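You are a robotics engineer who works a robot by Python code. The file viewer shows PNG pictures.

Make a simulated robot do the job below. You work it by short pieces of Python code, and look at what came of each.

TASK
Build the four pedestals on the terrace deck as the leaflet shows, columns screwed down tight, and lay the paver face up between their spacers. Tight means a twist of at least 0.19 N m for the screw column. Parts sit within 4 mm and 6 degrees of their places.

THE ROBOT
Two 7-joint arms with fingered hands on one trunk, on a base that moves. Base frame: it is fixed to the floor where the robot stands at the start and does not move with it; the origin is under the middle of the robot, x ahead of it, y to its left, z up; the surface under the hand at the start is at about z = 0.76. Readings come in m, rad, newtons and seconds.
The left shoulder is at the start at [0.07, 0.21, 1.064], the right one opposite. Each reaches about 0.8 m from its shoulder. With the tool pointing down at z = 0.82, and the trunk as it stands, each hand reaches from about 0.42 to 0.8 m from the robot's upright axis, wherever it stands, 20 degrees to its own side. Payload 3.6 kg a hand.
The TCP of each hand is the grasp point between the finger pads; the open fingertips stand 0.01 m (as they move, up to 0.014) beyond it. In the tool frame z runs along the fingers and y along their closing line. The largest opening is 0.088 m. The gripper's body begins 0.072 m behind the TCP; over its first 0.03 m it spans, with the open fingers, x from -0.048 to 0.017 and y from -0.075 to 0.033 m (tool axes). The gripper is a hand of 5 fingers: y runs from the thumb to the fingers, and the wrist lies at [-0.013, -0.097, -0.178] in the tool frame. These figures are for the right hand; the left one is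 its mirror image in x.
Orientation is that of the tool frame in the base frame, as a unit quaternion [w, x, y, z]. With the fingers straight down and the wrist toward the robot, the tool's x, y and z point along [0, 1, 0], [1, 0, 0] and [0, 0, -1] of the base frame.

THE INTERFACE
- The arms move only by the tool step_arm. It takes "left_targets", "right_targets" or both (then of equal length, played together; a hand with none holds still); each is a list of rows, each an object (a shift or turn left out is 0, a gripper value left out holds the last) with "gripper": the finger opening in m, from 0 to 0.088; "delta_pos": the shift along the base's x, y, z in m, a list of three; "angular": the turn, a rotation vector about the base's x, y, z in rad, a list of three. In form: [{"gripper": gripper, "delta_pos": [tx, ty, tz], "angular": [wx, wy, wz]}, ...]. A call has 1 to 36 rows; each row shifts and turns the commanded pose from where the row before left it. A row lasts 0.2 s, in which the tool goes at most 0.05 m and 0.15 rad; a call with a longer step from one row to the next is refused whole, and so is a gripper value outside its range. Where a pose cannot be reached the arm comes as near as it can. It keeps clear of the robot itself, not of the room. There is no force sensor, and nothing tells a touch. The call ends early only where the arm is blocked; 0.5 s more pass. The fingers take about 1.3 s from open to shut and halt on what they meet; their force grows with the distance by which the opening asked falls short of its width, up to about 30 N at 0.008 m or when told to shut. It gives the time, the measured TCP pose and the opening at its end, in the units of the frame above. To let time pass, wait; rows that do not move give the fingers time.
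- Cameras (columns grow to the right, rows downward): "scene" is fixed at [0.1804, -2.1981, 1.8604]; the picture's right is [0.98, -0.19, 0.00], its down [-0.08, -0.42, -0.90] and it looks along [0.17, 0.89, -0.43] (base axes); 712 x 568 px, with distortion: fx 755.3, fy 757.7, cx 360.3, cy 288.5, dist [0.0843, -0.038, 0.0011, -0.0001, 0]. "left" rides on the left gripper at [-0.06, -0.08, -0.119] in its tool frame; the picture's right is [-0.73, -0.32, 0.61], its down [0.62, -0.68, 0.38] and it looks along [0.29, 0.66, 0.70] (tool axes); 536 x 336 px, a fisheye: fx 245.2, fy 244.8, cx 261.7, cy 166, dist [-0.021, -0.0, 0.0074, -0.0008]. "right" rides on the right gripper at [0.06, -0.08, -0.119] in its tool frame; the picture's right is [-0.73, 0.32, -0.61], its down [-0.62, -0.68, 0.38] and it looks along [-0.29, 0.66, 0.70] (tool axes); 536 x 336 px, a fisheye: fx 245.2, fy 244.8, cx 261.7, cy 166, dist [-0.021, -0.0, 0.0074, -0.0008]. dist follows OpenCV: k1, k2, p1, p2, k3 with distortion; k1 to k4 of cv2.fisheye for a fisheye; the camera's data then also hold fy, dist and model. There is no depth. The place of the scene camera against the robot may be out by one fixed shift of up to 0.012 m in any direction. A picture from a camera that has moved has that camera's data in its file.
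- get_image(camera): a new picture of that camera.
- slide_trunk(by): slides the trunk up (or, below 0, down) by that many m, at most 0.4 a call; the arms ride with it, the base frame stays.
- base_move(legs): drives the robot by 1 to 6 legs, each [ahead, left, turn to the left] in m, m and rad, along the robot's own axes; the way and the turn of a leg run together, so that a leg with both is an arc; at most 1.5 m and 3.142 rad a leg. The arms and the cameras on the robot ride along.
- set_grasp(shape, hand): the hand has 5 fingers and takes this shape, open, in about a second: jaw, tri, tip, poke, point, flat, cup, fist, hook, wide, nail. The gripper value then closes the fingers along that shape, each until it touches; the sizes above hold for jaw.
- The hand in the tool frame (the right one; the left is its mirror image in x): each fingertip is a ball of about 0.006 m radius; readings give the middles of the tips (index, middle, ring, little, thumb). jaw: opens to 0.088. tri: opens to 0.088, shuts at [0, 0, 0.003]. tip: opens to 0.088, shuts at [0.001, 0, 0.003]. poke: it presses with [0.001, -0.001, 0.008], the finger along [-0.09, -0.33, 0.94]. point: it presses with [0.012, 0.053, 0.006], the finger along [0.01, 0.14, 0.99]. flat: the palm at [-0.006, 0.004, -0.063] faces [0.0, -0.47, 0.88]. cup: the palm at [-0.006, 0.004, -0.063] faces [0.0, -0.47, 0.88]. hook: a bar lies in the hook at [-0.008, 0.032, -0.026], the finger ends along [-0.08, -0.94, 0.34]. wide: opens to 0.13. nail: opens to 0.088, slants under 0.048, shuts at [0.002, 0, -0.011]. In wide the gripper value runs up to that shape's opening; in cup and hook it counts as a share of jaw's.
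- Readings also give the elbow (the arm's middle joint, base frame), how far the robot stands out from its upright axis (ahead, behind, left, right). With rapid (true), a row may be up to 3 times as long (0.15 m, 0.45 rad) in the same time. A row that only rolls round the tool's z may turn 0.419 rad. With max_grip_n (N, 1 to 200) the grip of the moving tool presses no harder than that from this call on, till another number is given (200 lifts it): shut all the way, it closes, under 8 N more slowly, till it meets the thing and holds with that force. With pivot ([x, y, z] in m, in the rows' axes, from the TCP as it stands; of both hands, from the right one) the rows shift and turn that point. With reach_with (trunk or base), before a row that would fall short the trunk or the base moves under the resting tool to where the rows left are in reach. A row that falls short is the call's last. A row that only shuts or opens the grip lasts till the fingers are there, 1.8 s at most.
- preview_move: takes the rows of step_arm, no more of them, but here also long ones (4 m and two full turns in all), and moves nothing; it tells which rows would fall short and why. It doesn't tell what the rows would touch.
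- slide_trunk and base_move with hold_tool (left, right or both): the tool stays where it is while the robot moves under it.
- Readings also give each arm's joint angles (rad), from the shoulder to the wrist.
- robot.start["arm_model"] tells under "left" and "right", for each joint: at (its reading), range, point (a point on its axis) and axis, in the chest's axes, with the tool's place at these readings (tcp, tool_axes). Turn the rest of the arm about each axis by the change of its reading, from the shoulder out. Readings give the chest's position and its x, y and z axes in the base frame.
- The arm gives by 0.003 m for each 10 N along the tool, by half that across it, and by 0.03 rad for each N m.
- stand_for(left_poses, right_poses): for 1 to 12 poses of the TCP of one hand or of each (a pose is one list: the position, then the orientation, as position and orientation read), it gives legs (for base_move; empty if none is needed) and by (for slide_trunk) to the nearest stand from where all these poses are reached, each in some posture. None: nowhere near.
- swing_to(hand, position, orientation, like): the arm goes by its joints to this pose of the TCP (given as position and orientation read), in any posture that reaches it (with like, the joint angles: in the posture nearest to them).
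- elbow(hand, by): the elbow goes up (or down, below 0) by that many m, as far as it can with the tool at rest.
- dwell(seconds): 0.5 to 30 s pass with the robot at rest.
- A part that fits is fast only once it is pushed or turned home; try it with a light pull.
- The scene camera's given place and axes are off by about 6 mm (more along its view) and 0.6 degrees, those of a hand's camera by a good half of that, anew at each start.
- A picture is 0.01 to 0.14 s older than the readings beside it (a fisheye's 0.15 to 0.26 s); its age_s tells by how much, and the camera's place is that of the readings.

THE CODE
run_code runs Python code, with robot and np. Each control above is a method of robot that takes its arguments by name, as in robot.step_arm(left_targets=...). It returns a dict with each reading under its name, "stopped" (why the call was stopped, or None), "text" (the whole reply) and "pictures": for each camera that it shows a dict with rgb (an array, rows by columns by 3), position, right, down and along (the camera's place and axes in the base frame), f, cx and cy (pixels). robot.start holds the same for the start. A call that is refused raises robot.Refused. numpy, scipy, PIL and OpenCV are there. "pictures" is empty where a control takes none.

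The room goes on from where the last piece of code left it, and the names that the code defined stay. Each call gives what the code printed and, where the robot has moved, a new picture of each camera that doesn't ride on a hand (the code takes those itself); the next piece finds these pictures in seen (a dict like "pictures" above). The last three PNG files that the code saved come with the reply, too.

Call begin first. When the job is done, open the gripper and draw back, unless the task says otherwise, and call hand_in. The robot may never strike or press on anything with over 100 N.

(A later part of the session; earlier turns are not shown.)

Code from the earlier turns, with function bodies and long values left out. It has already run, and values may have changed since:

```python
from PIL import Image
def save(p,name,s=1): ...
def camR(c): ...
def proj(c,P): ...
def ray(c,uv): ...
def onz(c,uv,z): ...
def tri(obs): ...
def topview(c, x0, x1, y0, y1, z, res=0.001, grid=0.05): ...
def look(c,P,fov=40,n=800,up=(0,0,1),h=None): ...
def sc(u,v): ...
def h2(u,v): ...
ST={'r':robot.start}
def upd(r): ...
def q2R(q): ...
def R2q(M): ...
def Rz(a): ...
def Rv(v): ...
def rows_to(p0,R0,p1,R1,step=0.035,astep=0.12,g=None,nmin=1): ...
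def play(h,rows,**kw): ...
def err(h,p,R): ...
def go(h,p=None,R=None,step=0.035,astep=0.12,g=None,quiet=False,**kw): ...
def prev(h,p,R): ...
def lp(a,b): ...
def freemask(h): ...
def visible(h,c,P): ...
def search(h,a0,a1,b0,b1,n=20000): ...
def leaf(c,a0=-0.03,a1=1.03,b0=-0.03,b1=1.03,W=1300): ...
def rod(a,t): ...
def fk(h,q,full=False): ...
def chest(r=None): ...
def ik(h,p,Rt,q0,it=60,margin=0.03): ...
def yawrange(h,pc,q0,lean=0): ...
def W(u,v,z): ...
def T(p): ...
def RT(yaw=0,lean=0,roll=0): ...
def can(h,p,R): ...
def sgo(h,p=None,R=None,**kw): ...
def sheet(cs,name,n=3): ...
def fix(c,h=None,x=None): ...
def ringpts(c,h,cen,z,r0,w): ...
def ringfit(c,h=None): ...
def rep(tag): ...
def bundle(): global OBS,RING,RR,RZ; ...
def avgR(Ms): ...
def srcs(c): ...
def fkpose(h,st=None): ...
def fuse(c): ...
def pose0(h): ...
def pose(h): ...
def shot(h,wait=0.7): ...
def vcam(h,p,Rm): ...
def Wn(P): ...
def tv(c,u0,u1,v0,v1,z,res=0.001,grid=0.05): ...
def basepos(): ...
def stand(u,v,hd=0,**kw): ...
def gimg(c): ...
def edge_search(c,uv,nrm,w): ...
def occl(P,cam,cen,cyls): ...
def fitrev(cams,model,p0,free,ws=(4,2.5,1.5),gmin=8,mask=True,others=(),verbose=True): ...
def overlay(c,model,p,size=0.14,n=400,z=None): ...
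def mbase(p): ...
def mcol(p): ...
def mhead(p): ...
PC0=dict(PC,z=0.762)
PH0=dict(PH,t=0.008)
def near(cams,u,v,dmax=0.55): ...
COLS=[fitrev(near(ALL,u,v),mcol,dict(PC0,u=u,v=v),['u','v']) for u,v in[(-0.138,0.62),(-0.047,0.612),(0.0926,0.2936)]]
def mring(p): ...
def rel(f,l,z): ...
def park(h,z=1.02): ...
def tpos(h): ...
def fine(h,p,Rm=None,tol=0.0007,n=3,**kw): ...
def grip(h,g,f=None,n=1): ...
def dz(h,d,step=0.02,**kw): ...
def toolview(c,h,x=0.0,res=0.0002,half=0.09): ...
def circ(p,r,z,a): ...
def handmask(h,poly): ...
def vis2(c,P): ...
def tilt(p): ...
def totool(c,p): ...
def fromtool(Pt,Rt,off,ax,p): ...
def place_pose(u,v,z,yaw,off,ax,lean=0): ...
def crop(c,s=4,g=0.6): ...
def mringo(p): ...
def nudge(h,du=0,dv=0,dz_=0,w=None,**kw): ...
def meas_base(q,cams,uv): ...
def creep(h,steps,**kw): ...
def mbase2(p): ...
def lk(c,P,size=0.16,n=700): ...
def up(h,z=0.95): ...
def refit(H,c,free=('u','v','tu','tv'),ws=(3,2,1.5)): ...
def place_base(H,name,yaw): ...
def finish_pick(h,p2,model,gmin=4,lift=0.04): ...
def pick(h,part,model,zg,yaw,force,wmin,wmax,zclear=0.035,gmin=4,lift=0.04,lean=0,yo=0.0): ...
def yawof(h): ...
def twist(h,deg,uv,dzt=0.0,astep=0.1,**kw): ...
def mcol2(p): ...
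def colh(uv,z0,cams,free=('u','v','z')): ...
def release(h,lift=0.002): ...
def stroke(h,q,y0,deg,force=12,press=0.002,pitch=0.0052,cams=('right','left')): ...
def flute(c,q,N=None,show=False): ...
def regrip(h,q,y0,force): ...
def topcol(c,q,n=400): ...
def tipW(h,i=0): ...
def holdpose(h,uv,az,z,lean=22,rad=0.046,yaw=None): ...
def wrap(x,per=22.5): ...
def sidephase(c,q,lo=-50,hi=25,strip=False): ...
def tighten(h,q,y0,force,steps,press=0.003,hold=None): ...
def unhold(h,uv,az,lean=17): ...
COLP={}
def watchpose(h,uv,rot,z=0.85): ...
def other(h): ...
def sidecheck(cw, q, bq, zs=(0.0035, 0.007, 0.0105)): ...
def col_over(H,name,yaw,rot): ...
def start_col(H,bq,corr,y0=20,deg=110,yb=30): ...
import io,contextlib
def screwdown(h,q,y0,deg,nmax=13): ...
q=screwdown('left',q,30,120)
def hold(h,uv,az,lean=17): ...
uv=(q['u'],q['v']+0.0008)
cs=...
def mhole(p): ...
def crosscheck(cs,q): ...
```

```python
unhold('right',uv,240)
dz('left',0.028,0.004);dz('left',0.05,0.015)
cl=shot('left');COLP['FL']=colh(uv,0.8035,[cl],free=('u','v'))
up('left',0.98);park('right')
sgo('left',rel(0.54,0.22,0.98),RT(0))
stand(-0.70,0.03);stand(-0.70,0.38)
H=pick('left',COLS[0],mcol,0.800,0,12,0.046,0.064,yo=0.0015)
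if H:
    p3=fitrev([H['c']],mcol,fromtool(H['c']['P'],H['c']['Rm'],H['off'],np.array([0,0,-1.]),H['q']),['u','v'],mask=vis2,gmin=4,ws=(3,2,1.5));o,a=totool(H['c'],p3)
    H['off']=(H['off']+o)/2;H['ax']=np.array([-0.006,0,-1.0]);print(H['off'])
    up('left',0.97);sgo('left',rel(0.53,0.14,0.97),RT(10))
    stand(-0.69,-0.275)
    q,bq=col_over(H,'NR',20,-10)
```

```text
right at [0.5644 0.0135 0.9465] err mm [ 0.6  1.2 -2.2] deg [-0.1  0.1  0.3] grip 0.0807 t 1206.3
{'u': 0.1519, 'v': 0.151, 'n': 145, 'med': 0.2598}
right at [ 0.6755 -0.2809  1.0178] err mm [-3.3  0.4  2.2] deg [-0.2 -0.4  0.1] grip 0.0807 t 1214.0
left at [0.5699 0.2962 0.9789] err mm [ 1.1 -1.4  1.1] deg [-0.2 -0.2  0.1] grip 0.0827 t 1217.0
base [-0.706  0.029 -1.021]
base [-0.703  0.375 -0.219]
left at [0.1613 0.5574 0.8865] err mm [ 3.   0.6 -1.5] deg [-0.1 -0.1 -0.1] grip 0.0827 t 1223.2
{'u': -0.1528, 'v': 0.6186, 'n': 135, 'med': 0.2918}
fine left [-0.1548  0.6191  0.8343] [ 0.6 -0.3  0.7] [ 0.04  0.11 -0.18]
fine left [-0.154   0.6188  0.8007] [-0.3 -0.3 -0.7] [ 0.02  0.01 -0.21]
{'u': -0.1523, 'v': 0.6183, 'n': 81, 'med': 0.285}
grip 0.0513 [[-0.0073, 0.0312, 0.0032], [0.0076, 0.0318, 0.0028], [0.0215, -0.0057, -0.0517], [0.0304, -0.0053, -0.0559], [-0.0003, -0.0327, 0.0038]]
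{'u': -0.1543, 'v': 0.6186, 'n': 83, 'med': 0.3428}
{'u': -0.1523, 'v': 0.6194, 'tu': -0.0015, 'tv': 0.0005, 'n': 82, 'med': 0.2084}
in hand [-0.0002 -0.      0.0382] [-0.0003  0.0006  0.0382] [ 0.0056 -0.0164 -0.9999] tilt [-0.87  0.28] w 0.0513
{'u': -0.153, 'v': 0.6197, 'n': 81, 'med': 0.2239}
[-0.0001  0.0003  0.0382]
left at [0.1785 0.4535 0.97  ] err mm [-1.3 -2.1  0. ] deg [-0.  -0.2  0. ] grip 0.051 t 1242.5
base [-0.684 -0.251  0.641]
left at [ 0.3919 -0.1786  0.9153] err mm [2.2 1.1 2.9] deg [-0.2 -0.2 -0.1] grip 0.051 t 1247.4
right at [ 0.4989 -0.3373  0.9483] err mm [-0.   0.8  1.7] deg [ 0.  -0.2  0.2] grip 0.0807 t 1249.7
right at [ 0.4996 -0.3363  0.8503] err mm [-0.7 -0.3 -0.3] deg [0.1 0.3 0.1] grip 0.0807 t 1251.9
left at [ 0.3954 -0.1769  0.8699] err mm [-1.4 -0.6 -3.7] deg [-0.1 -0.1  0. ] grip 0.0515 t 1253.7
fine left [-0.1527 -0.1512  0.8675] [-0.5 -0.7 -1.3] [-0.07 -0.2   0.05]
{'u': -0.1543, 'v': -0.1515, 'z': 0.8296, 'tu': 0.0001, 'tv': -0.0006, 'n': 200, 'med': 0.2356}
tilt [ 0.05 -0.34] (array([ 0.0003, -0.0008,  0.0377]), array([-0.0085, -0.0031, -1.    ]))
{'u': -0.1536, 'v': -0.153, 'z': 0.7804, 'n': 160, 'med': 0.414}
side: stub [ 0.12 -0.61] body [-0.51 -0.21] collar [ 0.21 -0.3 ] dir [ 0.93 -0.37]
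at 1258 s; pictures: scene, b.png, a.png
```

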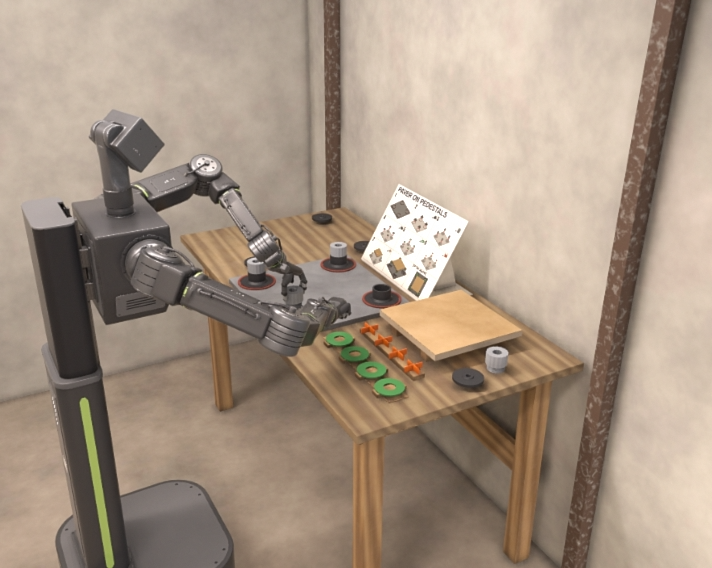

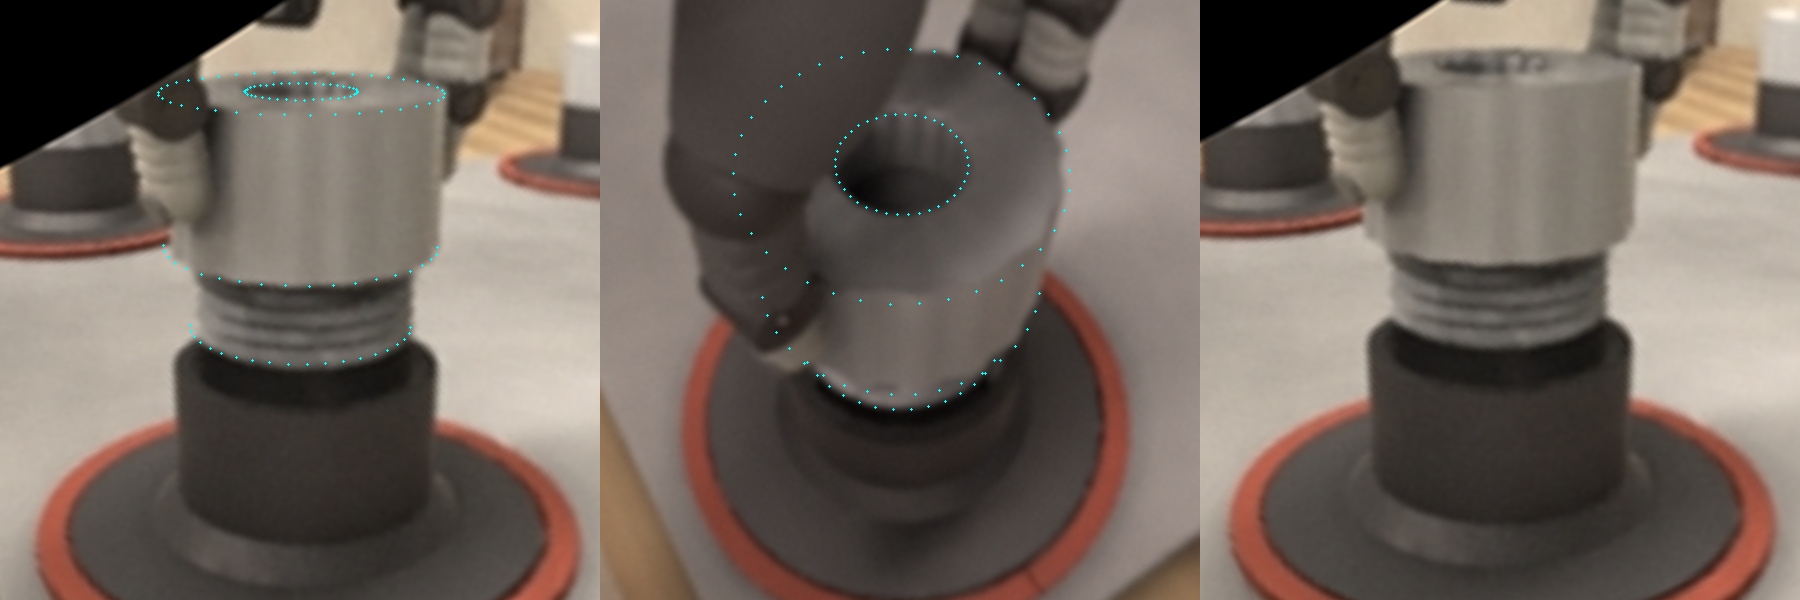

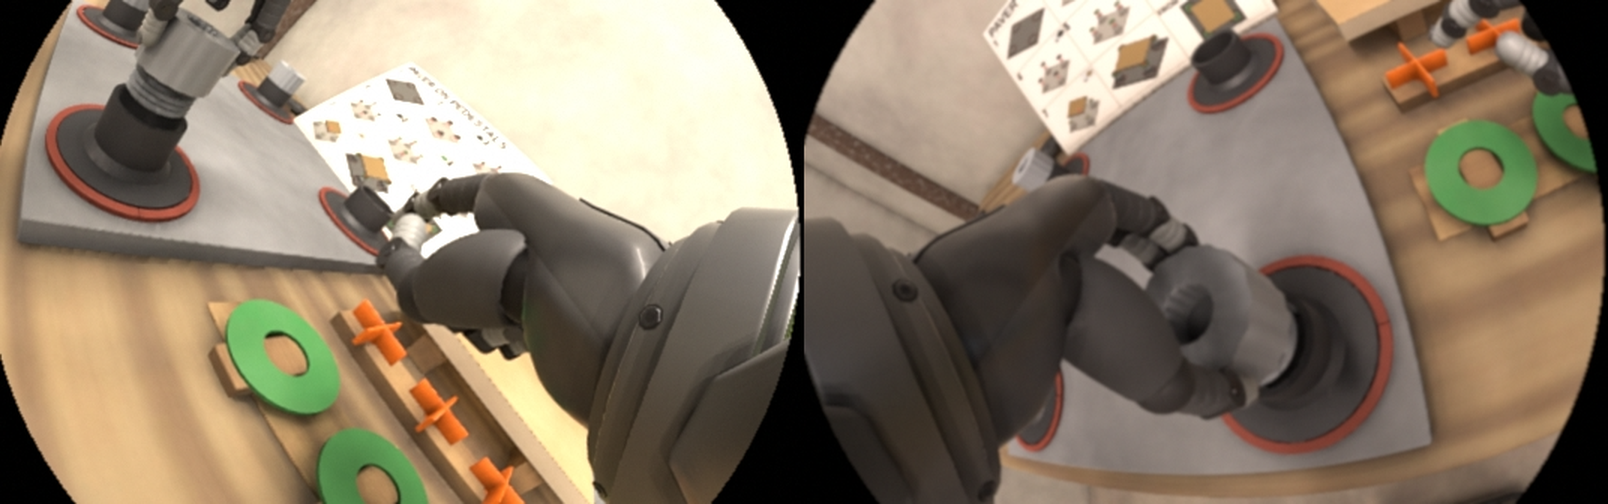

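```python
SVR=[shot('right',0)]
q=start_col(H,bq,(-0.0001,-0.0009))
Image.open('b.png').save('a.png')
if q and abs(q['z']-0.8175)<0.002 and q['med']<0.4: q=screwdown('left',q,30,120)
```

```text
dz -0.0037763271371001883 [-0.1539 -0.1529  0.8588] 0.0514 [0.0032, 0.0031, -0.0559, -0.0591, 0.0032]
 dz -0.0037763271371001883 [-0.153  -0.1532  0.8567] 0.0513 [0.003, 0.0031, -0.0559, -0.0591, 0.0032]
 dz -0.002 [-0.1528 -0.1532  0.8564] 0.0517 [0.0039, 0.0031, -0.0559, -0.0591, 0.0032]
twist -110 yaw -89.88 [-0.1531 -0.1534  0.853 ] 0.0496 [[-0.0081, 0.0313, 0.0036], [0.0069, 0.0309, 0.0031], [-0.0002, -0.0329, 0.0023]]
twist 119.99719324313564 yaw 29.89 [-0.1557 -0.1534  0.8533] 0.0866 [[-0.0071, 0.0462, 0.003], [0.0067, 0.051, 0.0028], [-0.0003, -0.0509, 0.001]]
{'u': -0.1531, 'v': -0.1544, 'z': 0.8179, 'n': 202, 'med': 0.2578}
0 -0.1534 -0.1555 z 0.8173 0.26
1 -0.1527 -0.1539 z 0.8155 0.3
2 -0.1541 -0.1533 z 0.8144 0.33
3 -0.1536 -0.1552 z 0.8132 0.26
4 -0.1525 -0.1545 z 0.8115 0.28
5 -0.1519 -0.1537 z 0.8093 0.29
6 -0.1525 -0.1542 z 0.8084 0.29
7 -0.1527 -0.1549 z 0.8073 0.28
8 -0.1521 -0.1532 z 0.8057 0.3
9 -0.1523 -0.1538 z 0.8048 0.25
10 -0.1526 -0.1534 z 0.8032 0.29
11 -0.1522 -0.1555 z 0.8039 0.29
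seated
at 1519 s; pictures: scene, a.png, b.png
```

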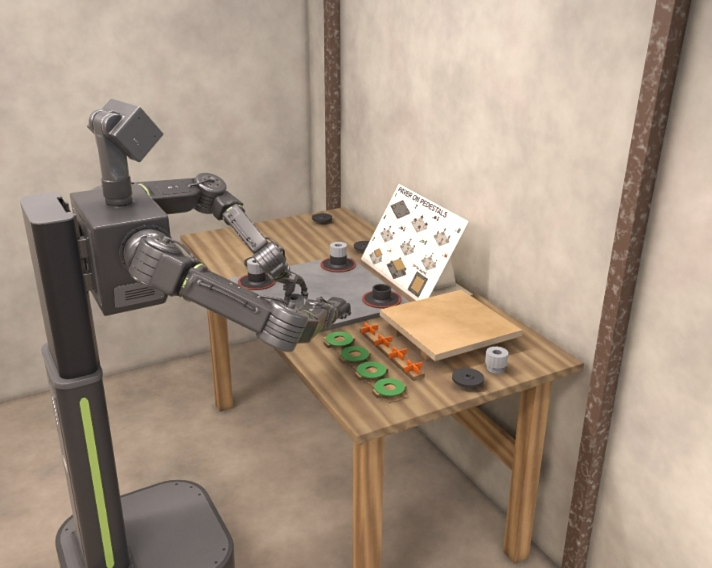

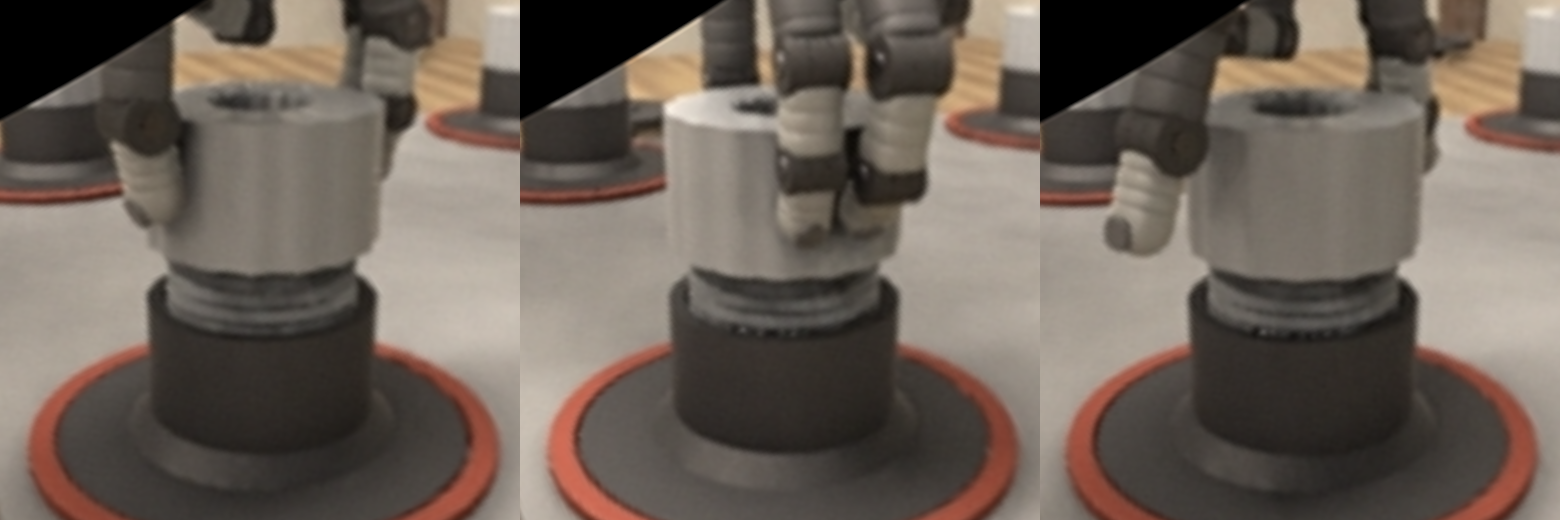

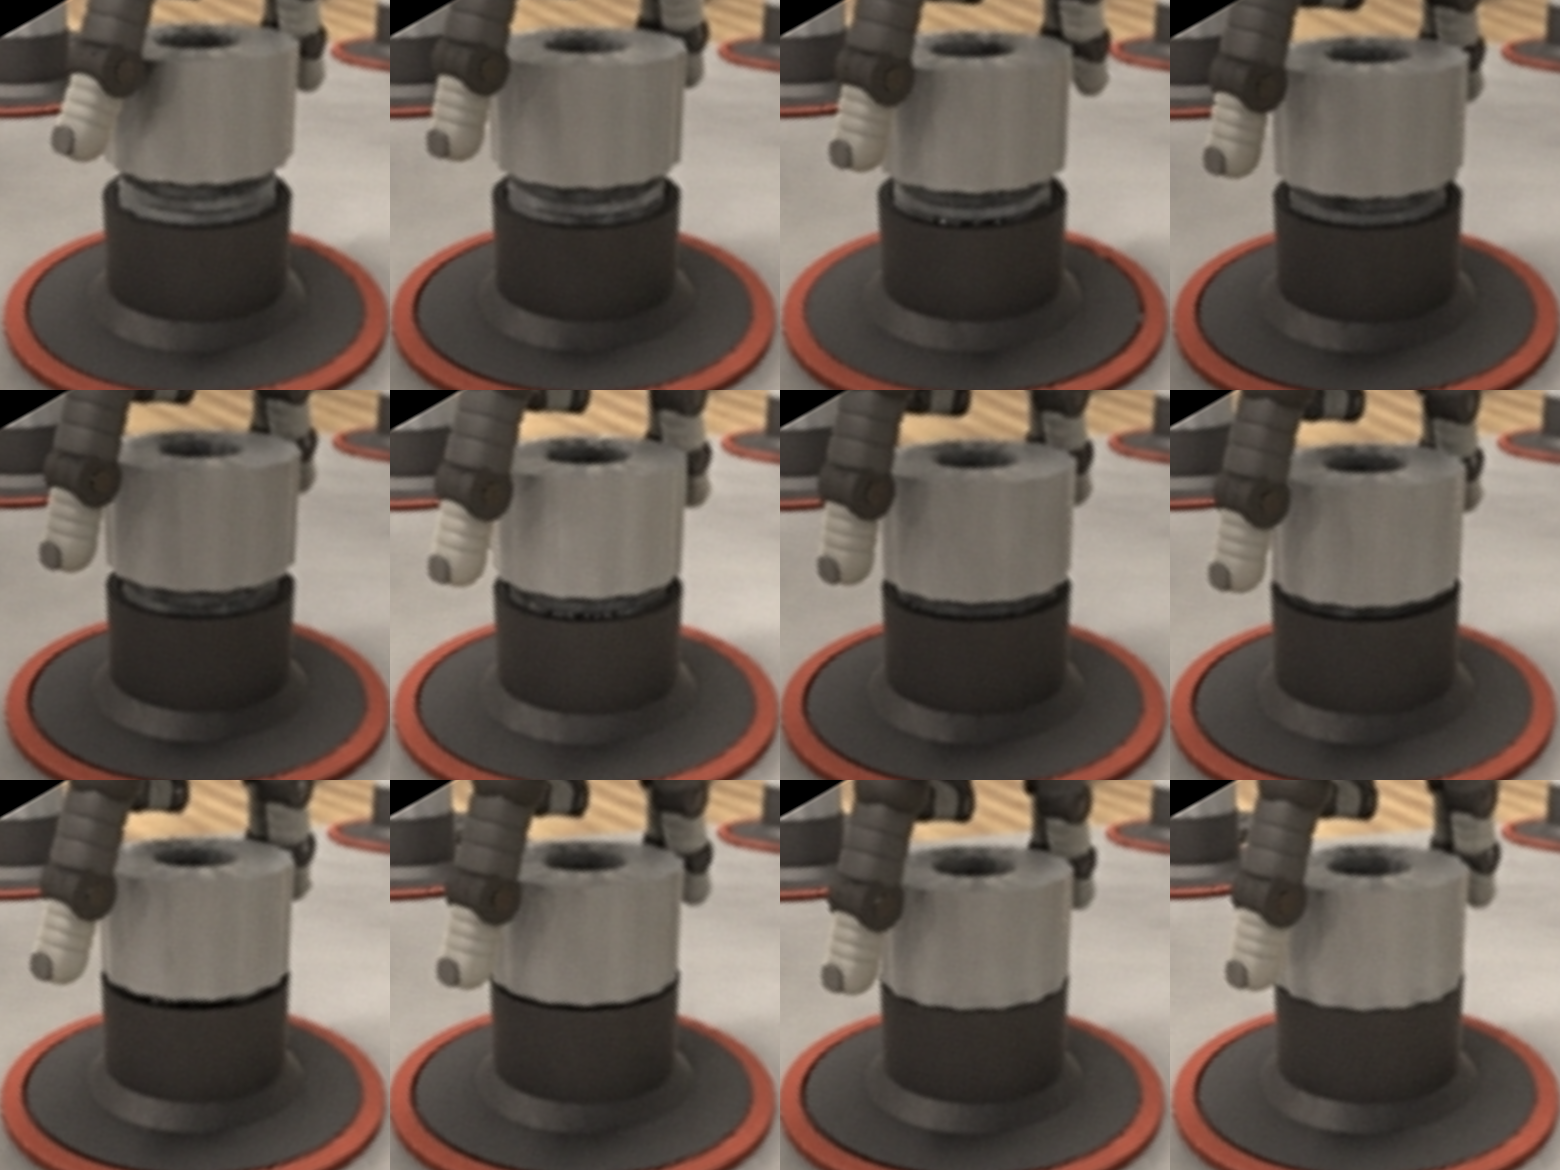

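```python
uv=(q['u'],q['v']+0.001);q['v']=uv[1]
twist('left',-30-yawof('left'),uv,0,astep=0.12)
if hold('right',uv,242):
    cs=tighten('left',q,-30,12,[4]*7,hold='right')
    sheet([lk(c[0],(q['u']-0.01,q['v']-0.02,0.82),0.15,400) for c in (cs[0],cs[3],cs[-2],cs[-1])]+[lk(c[1],(q['u'],q['v'],0.82),0.11,400) for c in (cs[0],cs[3],cs[-2],cs[-1])],'b.png',4)
    crosscheck(cs,q)
```

```text
twist -59.87010697167213 yaw -29.69 [-0.1525 -0.1534  0.8381] 0.0812 [[-0.0067, 0.0488, 0.0017], [0.0058, 0.0502, 0.0029], [-0.0004, -0.0495, 0.0009]]
right at [ 0.3816 -0.3089  0.8262] err mm [ 0.8 -0.6 -1.9] deg [-0.1 -0.2 -0.3] grip 0.0807 t 1526.1
right at [ 0.3895 -0.2752  0.7839] err mm [-0.9 -0.9  0.4] deg [0.1 0.1 0.2] grip 0.0807 t 1528.5
fine right [-0.1886 -0.2444  0.7837] [0.5 0.3 0.5] [-0.12 -0.03 -0.23]
[-0.1893 -0.2459  0.7686] [-0.176 -0.195  0.787] [0.012, 0.0544, -0.0015]
fine left [-0.1544 -0.1533  0.8404] [0.9 0.6 0.5] [-0.17  0.17 -0.26]
w 0.0504
cmd 0 hand 0.0 lag 0.0 column 0 1.03 w 0.0505 hold [-0.1755 -0.1953  0.7858]
cmd 4 hand 3.85 lag 0.15 column 1.6 0.97 w 0.0507 hold [-0.1772 -0.1953  0.7857]
cmd 8 hand 7.22 lag 0.78 column 1.2 1.02 w 0.0508 hold [-0.1772 -0.1942  0.7867]
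cmd 12 hand 11.27 lag 0.73 column 2.2 1.16 w 0.0505 hold [-0.1773 -0.1953  0.7851]
cmd 16 hand 15.43 lag 0.57 column 3.1 0.86 w 0.0504 hold [-0.1769 -0.1942  0.7863]
cmd 20 hand 19.47 lag 0.53 column 2.9 1.06 w 0.0504 hold [-0.1762 -0.1956  0.7864]
cmd 24 hand 23.34 lag 0.66 column 3.3 1.01 w 0.0503 hold [-0.1768 -0.1951  0.7857]
cmd 28 hand 26.94 lag 1.06 column 3.5 1.0 w 0.0504 hold [-0.1778 -0.1943  0.7865]
released
cmd 28 hand 27.98 lag 0.02 column 5.9 1.01 w 0.087 hold [-0.1755 -0.1949  0.7864]
[-4.53 23.55  7.49  0.59]
[-2.08 20.97  8.51  0.44]
[-2.84 25.13  7.22  0.58]
[-4.33 31.96  5.51  0.94]
[-4.24 24.46  4.34  0.37]
[-6.15 30.35  4.4   0.77]
[-7.56 37.28  3.34  0.78]
[-7.43 33.73  3.14  1.05]
[-5.65 21.34  5.9   1.05]
at 1562 s; pictures: scene, b.png, a.png
```

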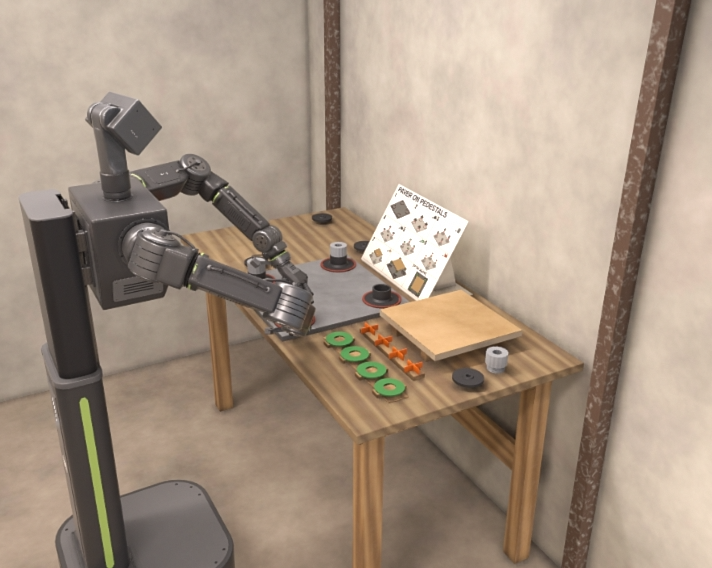

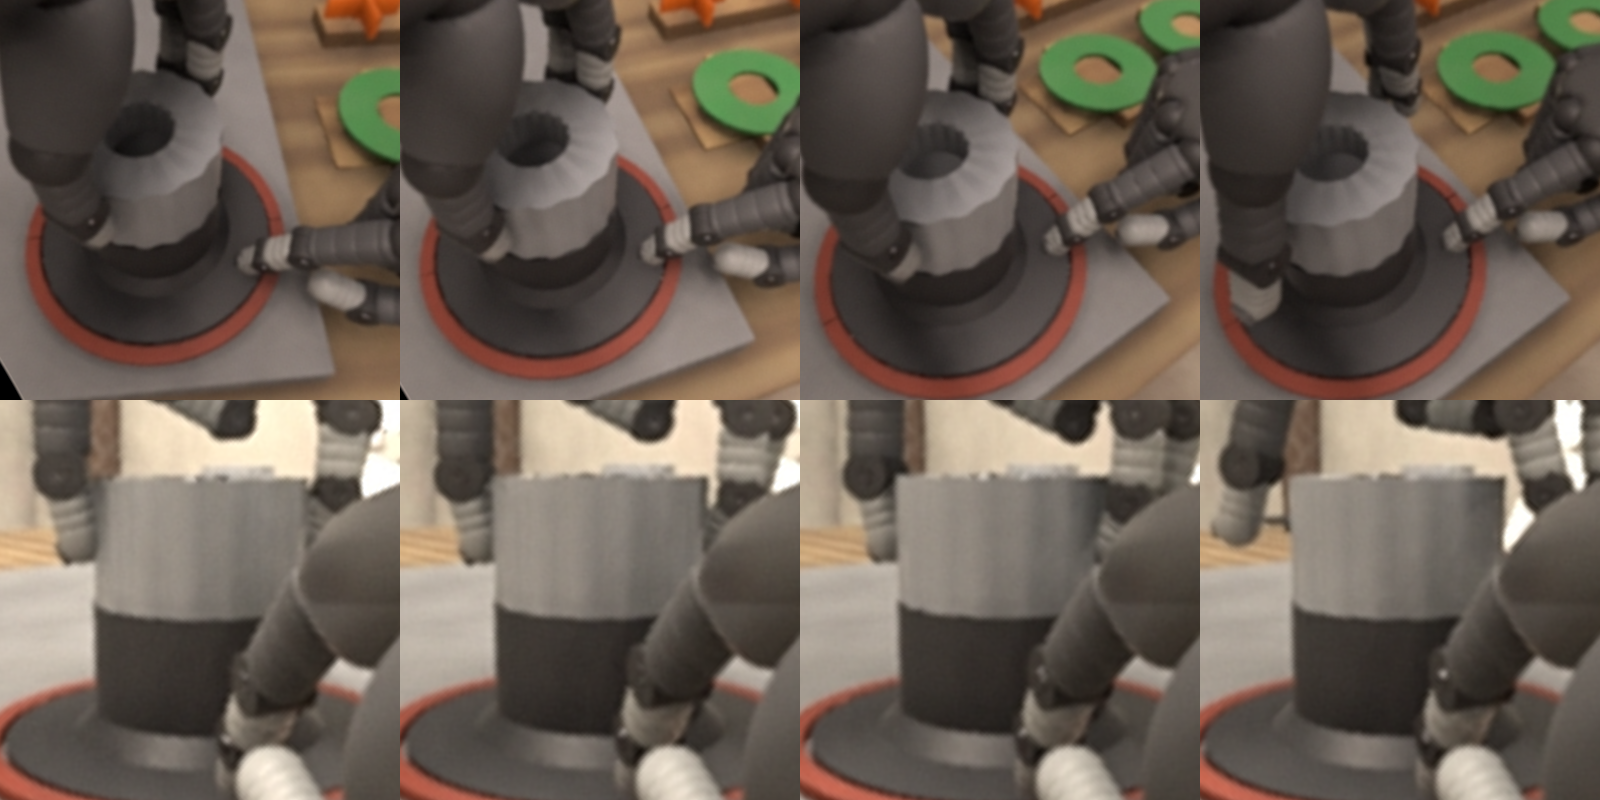

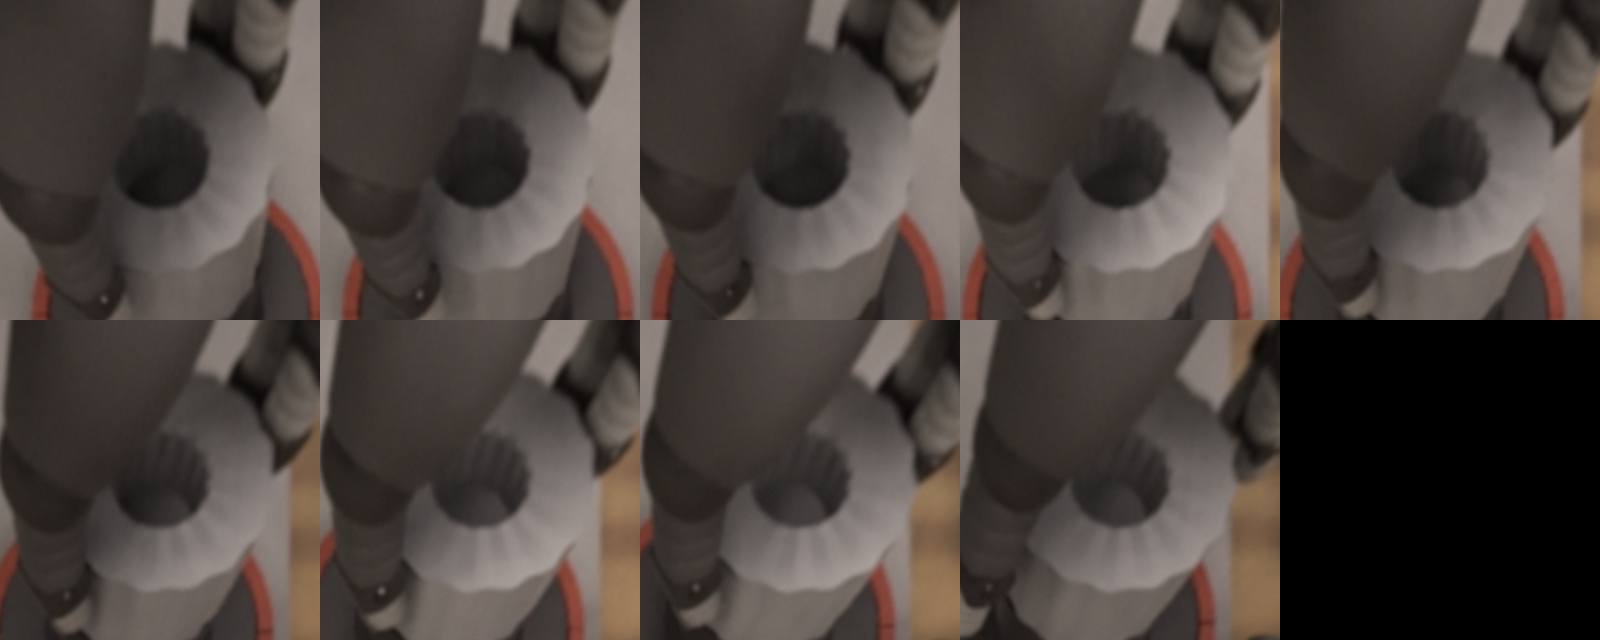

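```python
unhold('right',uv,242)
dz('left',0.028,0.004);dz('left',0.05,0.015)
cl=shot('left');COLP['NR']=colh(uv,0.8035,[cl],free=('u','v'))
up('left',1.0);park('right');park('left')
r=upd(robot.set_grasp(shape='tri',hand='right'));grip('right',0.088)
S0=robot.start['pictures']['scene']
print('scene offset',T(onz(S0,sc(343,479),0.781)),T(onz(S0,sc(605,416),0.781)))
for nm,px,z in(('corner',(360,436),0.76),('legL',(353,446),0.73),('legR',(383,440),0.73),('col',(497,353),0.813),('head',(468,376),0.78),('baseFR',(200,492),0.33),('baseFL',(243,420),0.33),('baseBR',(112,490),0.33),('post',(575,560),0.0)):print(nm,T(onz(S0,px,z)),onz(S0,px,z))
stand(-0.57,-0.33)
SVR=[]
for (u,v,z,yaw,lean) in [(0.02,-0.62,1.0,-10,10),(0.08,-0.55,0.98,-30,10),(0.0,-0.45,1.0,0,5),(-0.03,-0.5,0.9,0,5),(-0.03,-0.38,0.9,0,5),(-0.03,-0.62,0.9,0,5),(0.1,-0.4,1.0,10,15)]:
    if sgo('right',W(u,v,z),RT(yaw,lean)): SVR.append(shot('right'))
sheet([tv(c,-0.2,0.45,-0.78,-0.13,0.78,0.00125,0.1) for c in SVR],'a.png')
```

```text
right at [ 0.3717 -0.3685  0.9456] err mm [ 0.3  1.  -0.8] deg [ 0.2 -0.   0.3] grip 0.0 t 1568.6
{'u': -0.1535, 'v': -0.1529, 'n': 135, 'med': 0.3368}
right at [ 0.4742 -0.6252  1.0222] err mm [ 1.5 -2.4 -2.2] deg [-0.4 -0.   0.1] grip 0.0 t 1576.5
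left at [0.2528 0.0581 1.0187] err mm [-0.1 -1.1  1.3] deg [0.  0.1 0.1] grip 0.087 t 1578.9
grip 0.0822 [[0.0084, 0.0498, 0.0022], [-0.0069, 0.0497, 0.0025], [-0.021, -0.0058, -0.0465], [-0.0295, -0.007, -0.0519], [-0.0002, -0.0501, 0.0013]]
scene offset [-0.1683 -0.1149  0.781 ] [ 0.1392 -0.1157  0.781 ]
corner [-0.255  -0.7023  0.76  ] [ 0.4618 -0.7333  0.76  ]
legL [-0.2694 -0.6933  0.73  ] [ 0.4454 -0.729   0.73  ]
legR [-0.1938 -0.7073  0.73  ] [ 0.5217 -0.7197  0.73  ]
col [ 0.2173 -0.6142  0.813 ] [ 0.8861 -0.5079  0.813 ]
head [ 0.1114 -0.6307  0.78  ] [ 0.79   -0.5553  0.78  ]
baseFR [-0.5296 -0.201   0.33  ] [ 0.0497 -0.3371  0.33  ]
baseFL [-0.29   0.083  0.33 ] [0.1935 0.0056 0.33  ]
baseBR [-0.7561 -0.0641  0.33  ] [-0.2073 -0.2743  0.33  ]
post [ 0.5377 -0.6996  0.    ] [ 1.2174 -0.4936  0.    ]
base [-0.574 -0.328  0.755]
right at [ 0.7006 -0.5708  0.9974] err mm [-1.  -1.7  2.6] deg [ 0.1 -0.  -0.1] grip 0.0822 t 1584.0
right at [ 0.733  -0.4885  0.9789] err mm [2.9 0.8 1.1] deg [ 0.1 -0.2  0.1] grip 0.0822 t 1585.9
right at [ 0.6292 -0.4175  1.0015] err mm [ 0.5  1.3 -1.5] deg [-0.2  0.3  0.1] grip 0.0822 t 1588.2
right at [ 0.6171 -0.4717  0.9   ] err mm [-1.1 -1.2  0. ] deg [0.3 0.1 0.2] grip 0.0822 t 1590.2
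right at [ 0.5816 -0.3583  0.9006] err mm [-1.6 -0.2 -0.6] deg [-0.1 -0.4 -0.2] grip 0.0822 t 1592.7
right at [ 0.6484 -0.5886  0.8999] err mm [3.4 1.2 0.1] deg [-0.1  0.  -0.3] grip 0.0822 t 1595.8
right at [ 0.7098 -0.3405  1.0026] err mm [ 0.3  1.8 -2.6] deg [0.  0.1 0.3] grip 0.0822 t 1599.7
at 1600 s; pictures: scene, a.png
```

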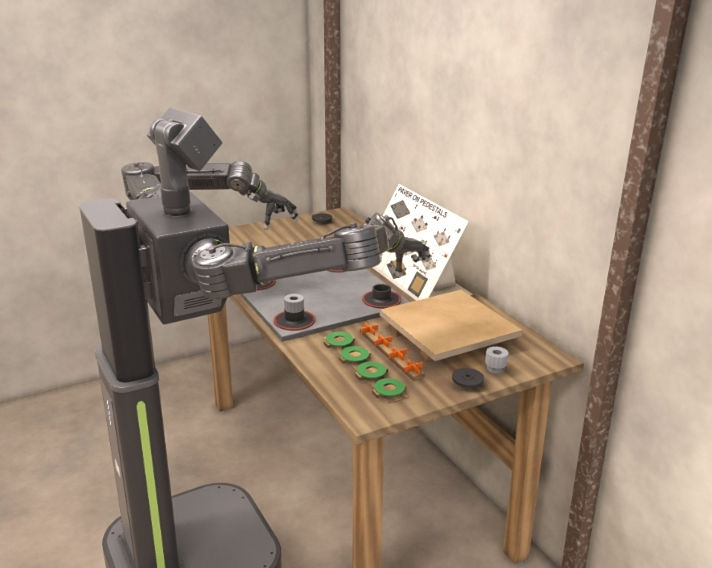

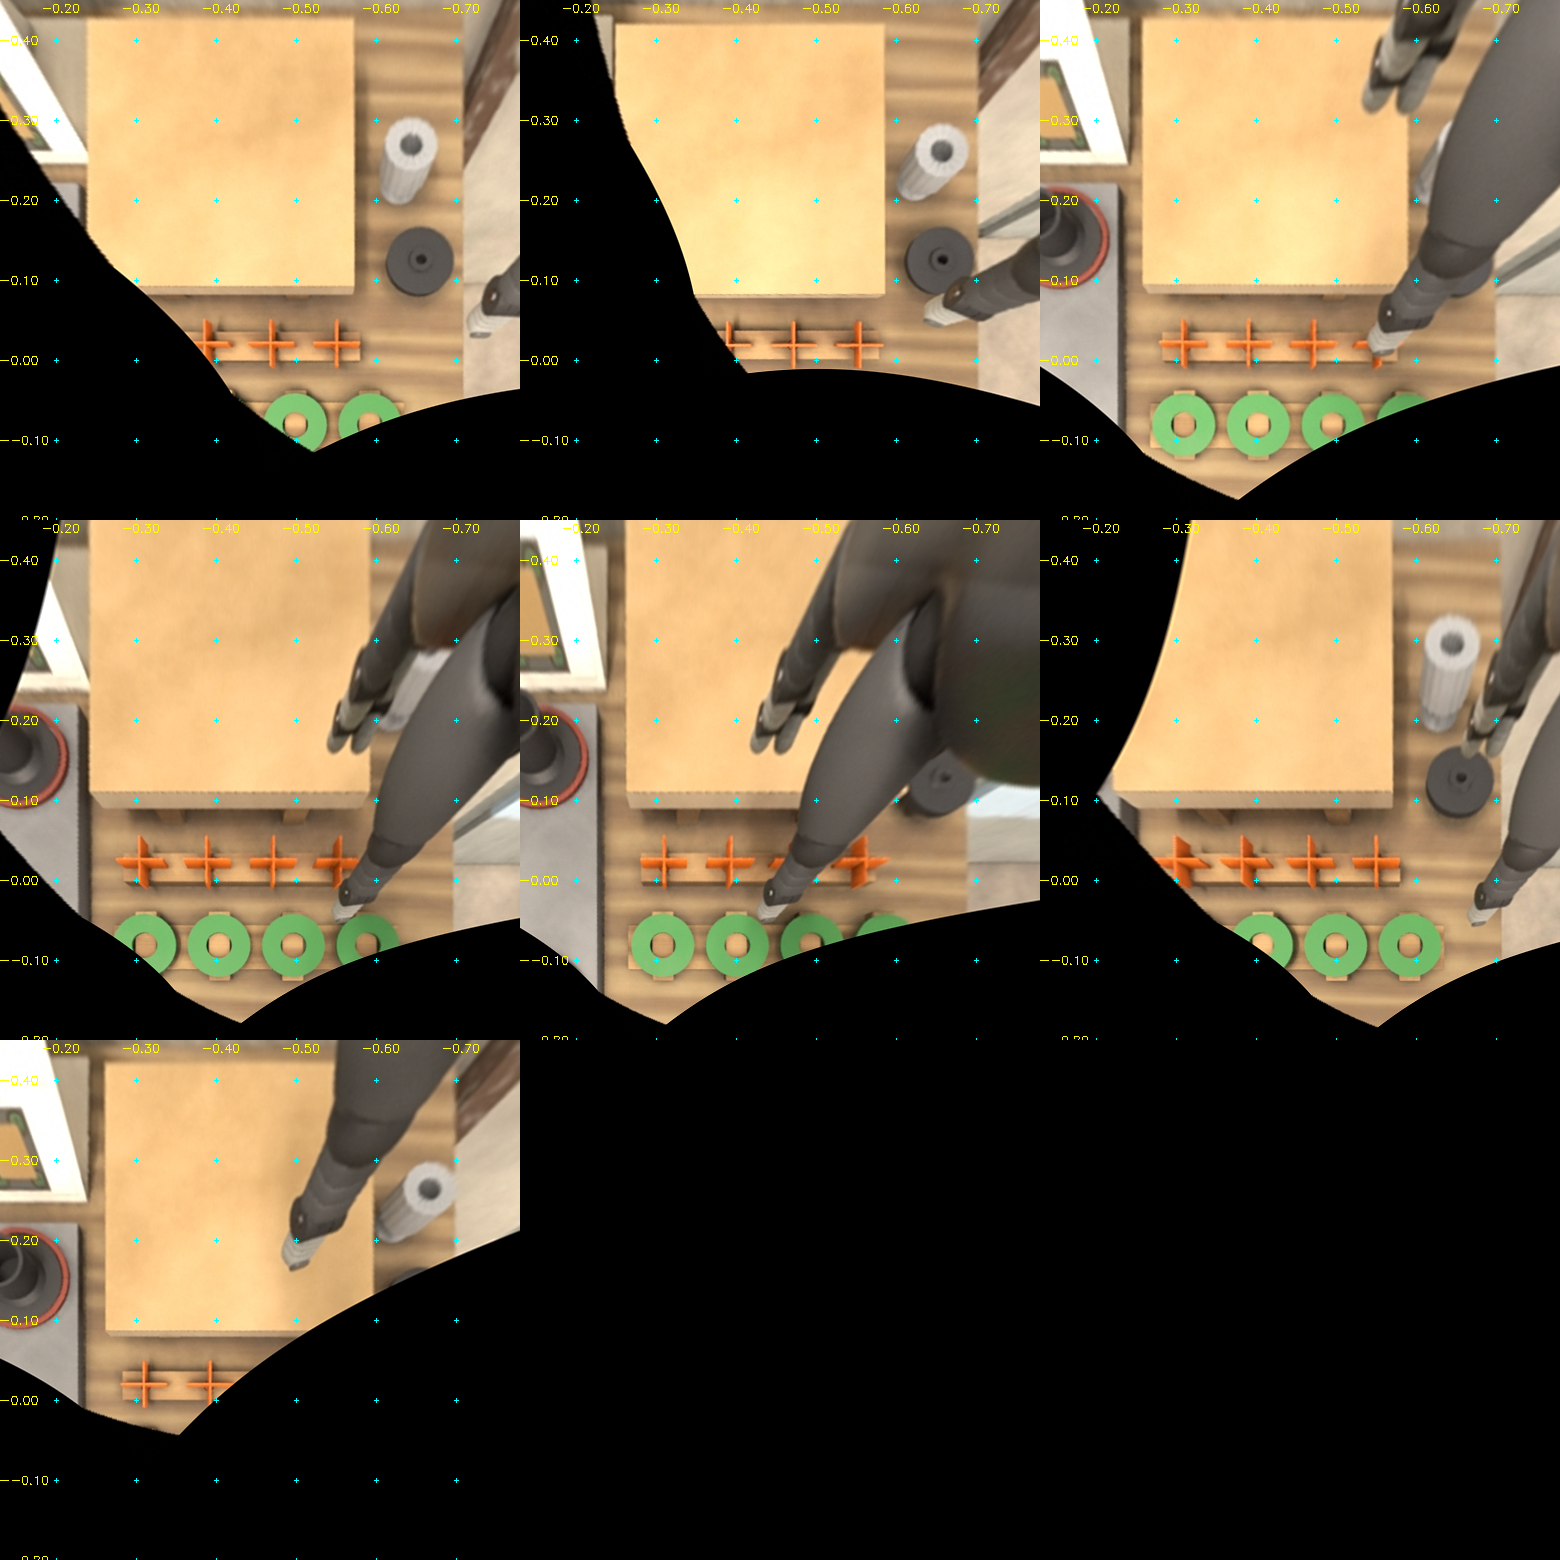

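```python
C4=fitrev([SVR[i] for i in(0,1,5,6)],mcol,dict(PC0,u=0.228,v=-0.637),['u','v'],ws=(6,4,2.5,1.5))
H4=fitrev([SVR[i] for i in(0,1,5)],mhead,dict(PH0,u=0.124,v=-0.654),['u','v'],ws=(4,2.5,1.5))
sheet([overlay(SVR[0],mcol,C4),overlay(SVR[5],mcol,C4),overlay(SVR[0],mhead,H4)],'b.png')
sgo('right',rel(0.56,-0.28,0.98),RT(-10,5))
stand(-0.42,-0.33)
H=pick('right',C4,mcol,0.800,-10,12,0.046,0.064,yo=0.001)
if H:
    p3=fitrev([H['c']],mcol,fromtool(H['c']['P'],H['c']['Rm'],H['off'],np.array([0,0,-1.]),H['q']),['u','v'],mask=vis2,gmin=4,ws=(3,2,1.5));o,a=totool(H['c'],p3)
    save(overlay(H['c'],mcol,p3,0.12,700),'a.png');print(o)
```

```text
{'u': 0.2348, 'v': -0.6332, 'n': 504, 'med': 0.1869}
{'u': 0.1251, 'v': -0.6551, 'n': 399, 'med': 0.2347}
right at [ 0.6688 -0.5594  0.9777] err mm [-3.8 -3.2  2.3] deg [-0.2 -0.  -0.2] grip 0.0822 t 1602.4
base [-0.418 -0.334  0.01 ]
right at [ 0.9107 -0.5203  0.8837] err mm [-2.2 -0.5  1.3] deg [-0.1 -0.1 -0.3] grip 0.0822 t 1606.3
{'u': 0.2344, 'v': -0.6337, 'n': 135, 'med': 0.3761}
fine right [ 0.2335 -0.6334  0.8345] [-0.1 -0.1  0.5] [-0.02 -0.05  0.26]
fine right [ 0.2334 -0.6333  0.7998] [-0.  -0.2  0.2] [0.17 0.21 0.18]
{'u': 0.2342, 'v': -0.6331, 'n': 92, 'med': 0.3278}
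grip 0.0506 [[0.0065, 0.0328, 0.0045], [-0.0084, 0.0332, 0.0032], [-0.0205, -0.0067, -0.0525], [-0.03, -0.0059, -0.0571], [0.0001, -0.0308, 0.0018]]
{'u': 0.2356, 'v': -0.633, 'n': 77, 'med': 0.3209}
{'u': 0.2367, 'v': -0.6355, 'tu': 0.0002, 'tv': 0.0019, 'n': 89, 'med': 0.2251}
in hand [0.0009 0.0021 0.0378] [-0.      0.002   0.0378] [ 0.0161  0.0014 -0.9999] tilt [0.13 1.1 ] w 0.0505
{'u': 0.237, 'v': -0.6347, 'n': 86, 'med': 0.2867}
[0.0008 0.0021 0.0378]
at 1622 s; pictures: scene, b.png, a.png
```

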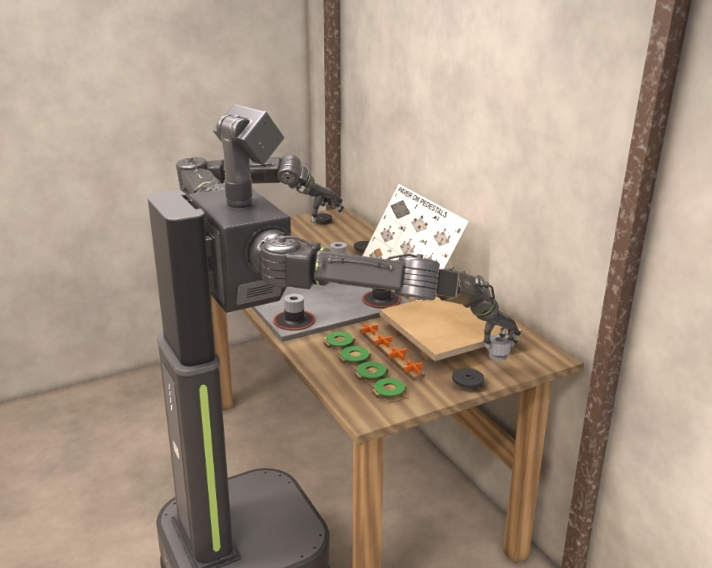

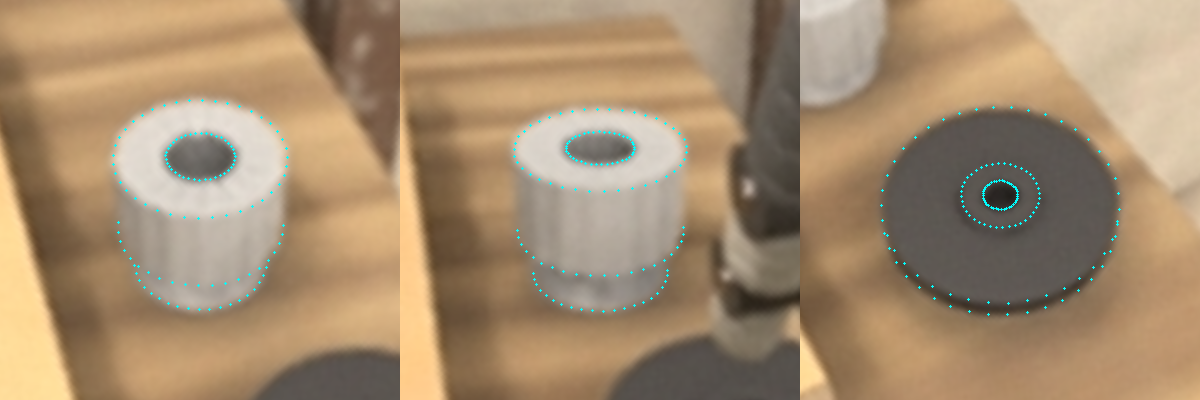

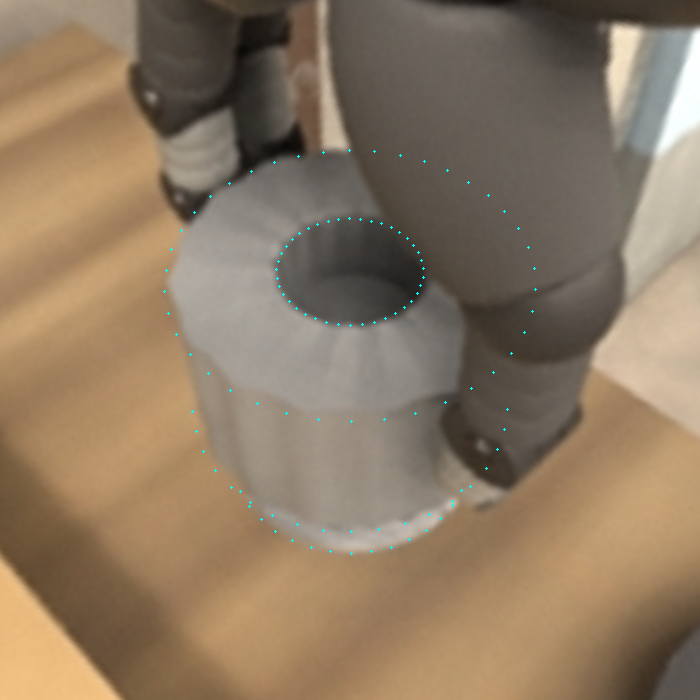

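```python
H['off']=np.array([0.0005,0.0018,0.0378]);H['ax']=np.array([0.005,0,-1.0])
up('right',0.97);sgo('right',rel(0.53,-0.18,0.97),RT(0))
r=upd(robot.set_grasp(shape='point',hand='left'))
stand(-0.385,-0.03)
q,bq=col_over(H,'FR',-10,-37)
print(T(ST['r']['left_elbow']),T(ST['r']['right_elbow']))
```

```text
right at [ 0.7582 -0.4432  0.9705] err mm [-2.8 -0.1 -0.5] deg [ 0.  -0.2  0. ] grip 0.0494 t 1626.1
base [-0.39  -0.033  0.182]
right at [ 0.6832 -0.0908  0.9171] err mm [-0.3  2.   0.7] deg [-0.1  0.2 -0.1] grip 0.0516 t 1631.4
left at [0.5931 0.0778 0.9497] err mm [0.8 1.3 0.3] deg [ 0.1 -0.  -0.1] grip 0.0 t 1634.6
left at [0.5929 0.0803 0.8492] err mm [ 1.  -1.3  0.8] deg [ 0.1 -0.1 -0.1] grip 0.0 t 1636.5
right at [ 0.6824 -0.0864  0.8671] err mm [ 0.5 -2.5 -1.3] deg [ 0.  -0.   0.3] grip 0.0516 t 1638.4
fine right [ 0.1492 -0.1553  0.865 ] [-0.9  1.6  0.8] [ 0.17 -0.07  0.43]
{'u': 0.1506, 'v': -0.1542, 'z': 0.8271, 'tu': -0.0003, 'tv': -0.0013, 'n': 206, 'med': 0.3739}
tilt [-0.18 -0.77] (array([0.0008, 0.0016, 0.0381]), array([-0.0117, -0.0018, -0.9999]))
{'u': 0.1513, 'v': -0.1525, 'z': 0.78, 'n': 163, 'med': 0.2484}
side: stub [1.29 2.23] body [ 1.11 -0.24] collar [ 0.26 -0.21] dir [-0.67 -0.74]
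[-0.0682  0.3448  1.0873] [-0.0497 -0.3961  1.1717]
at 1642 s; pictures: scene, b.png, a.png
```

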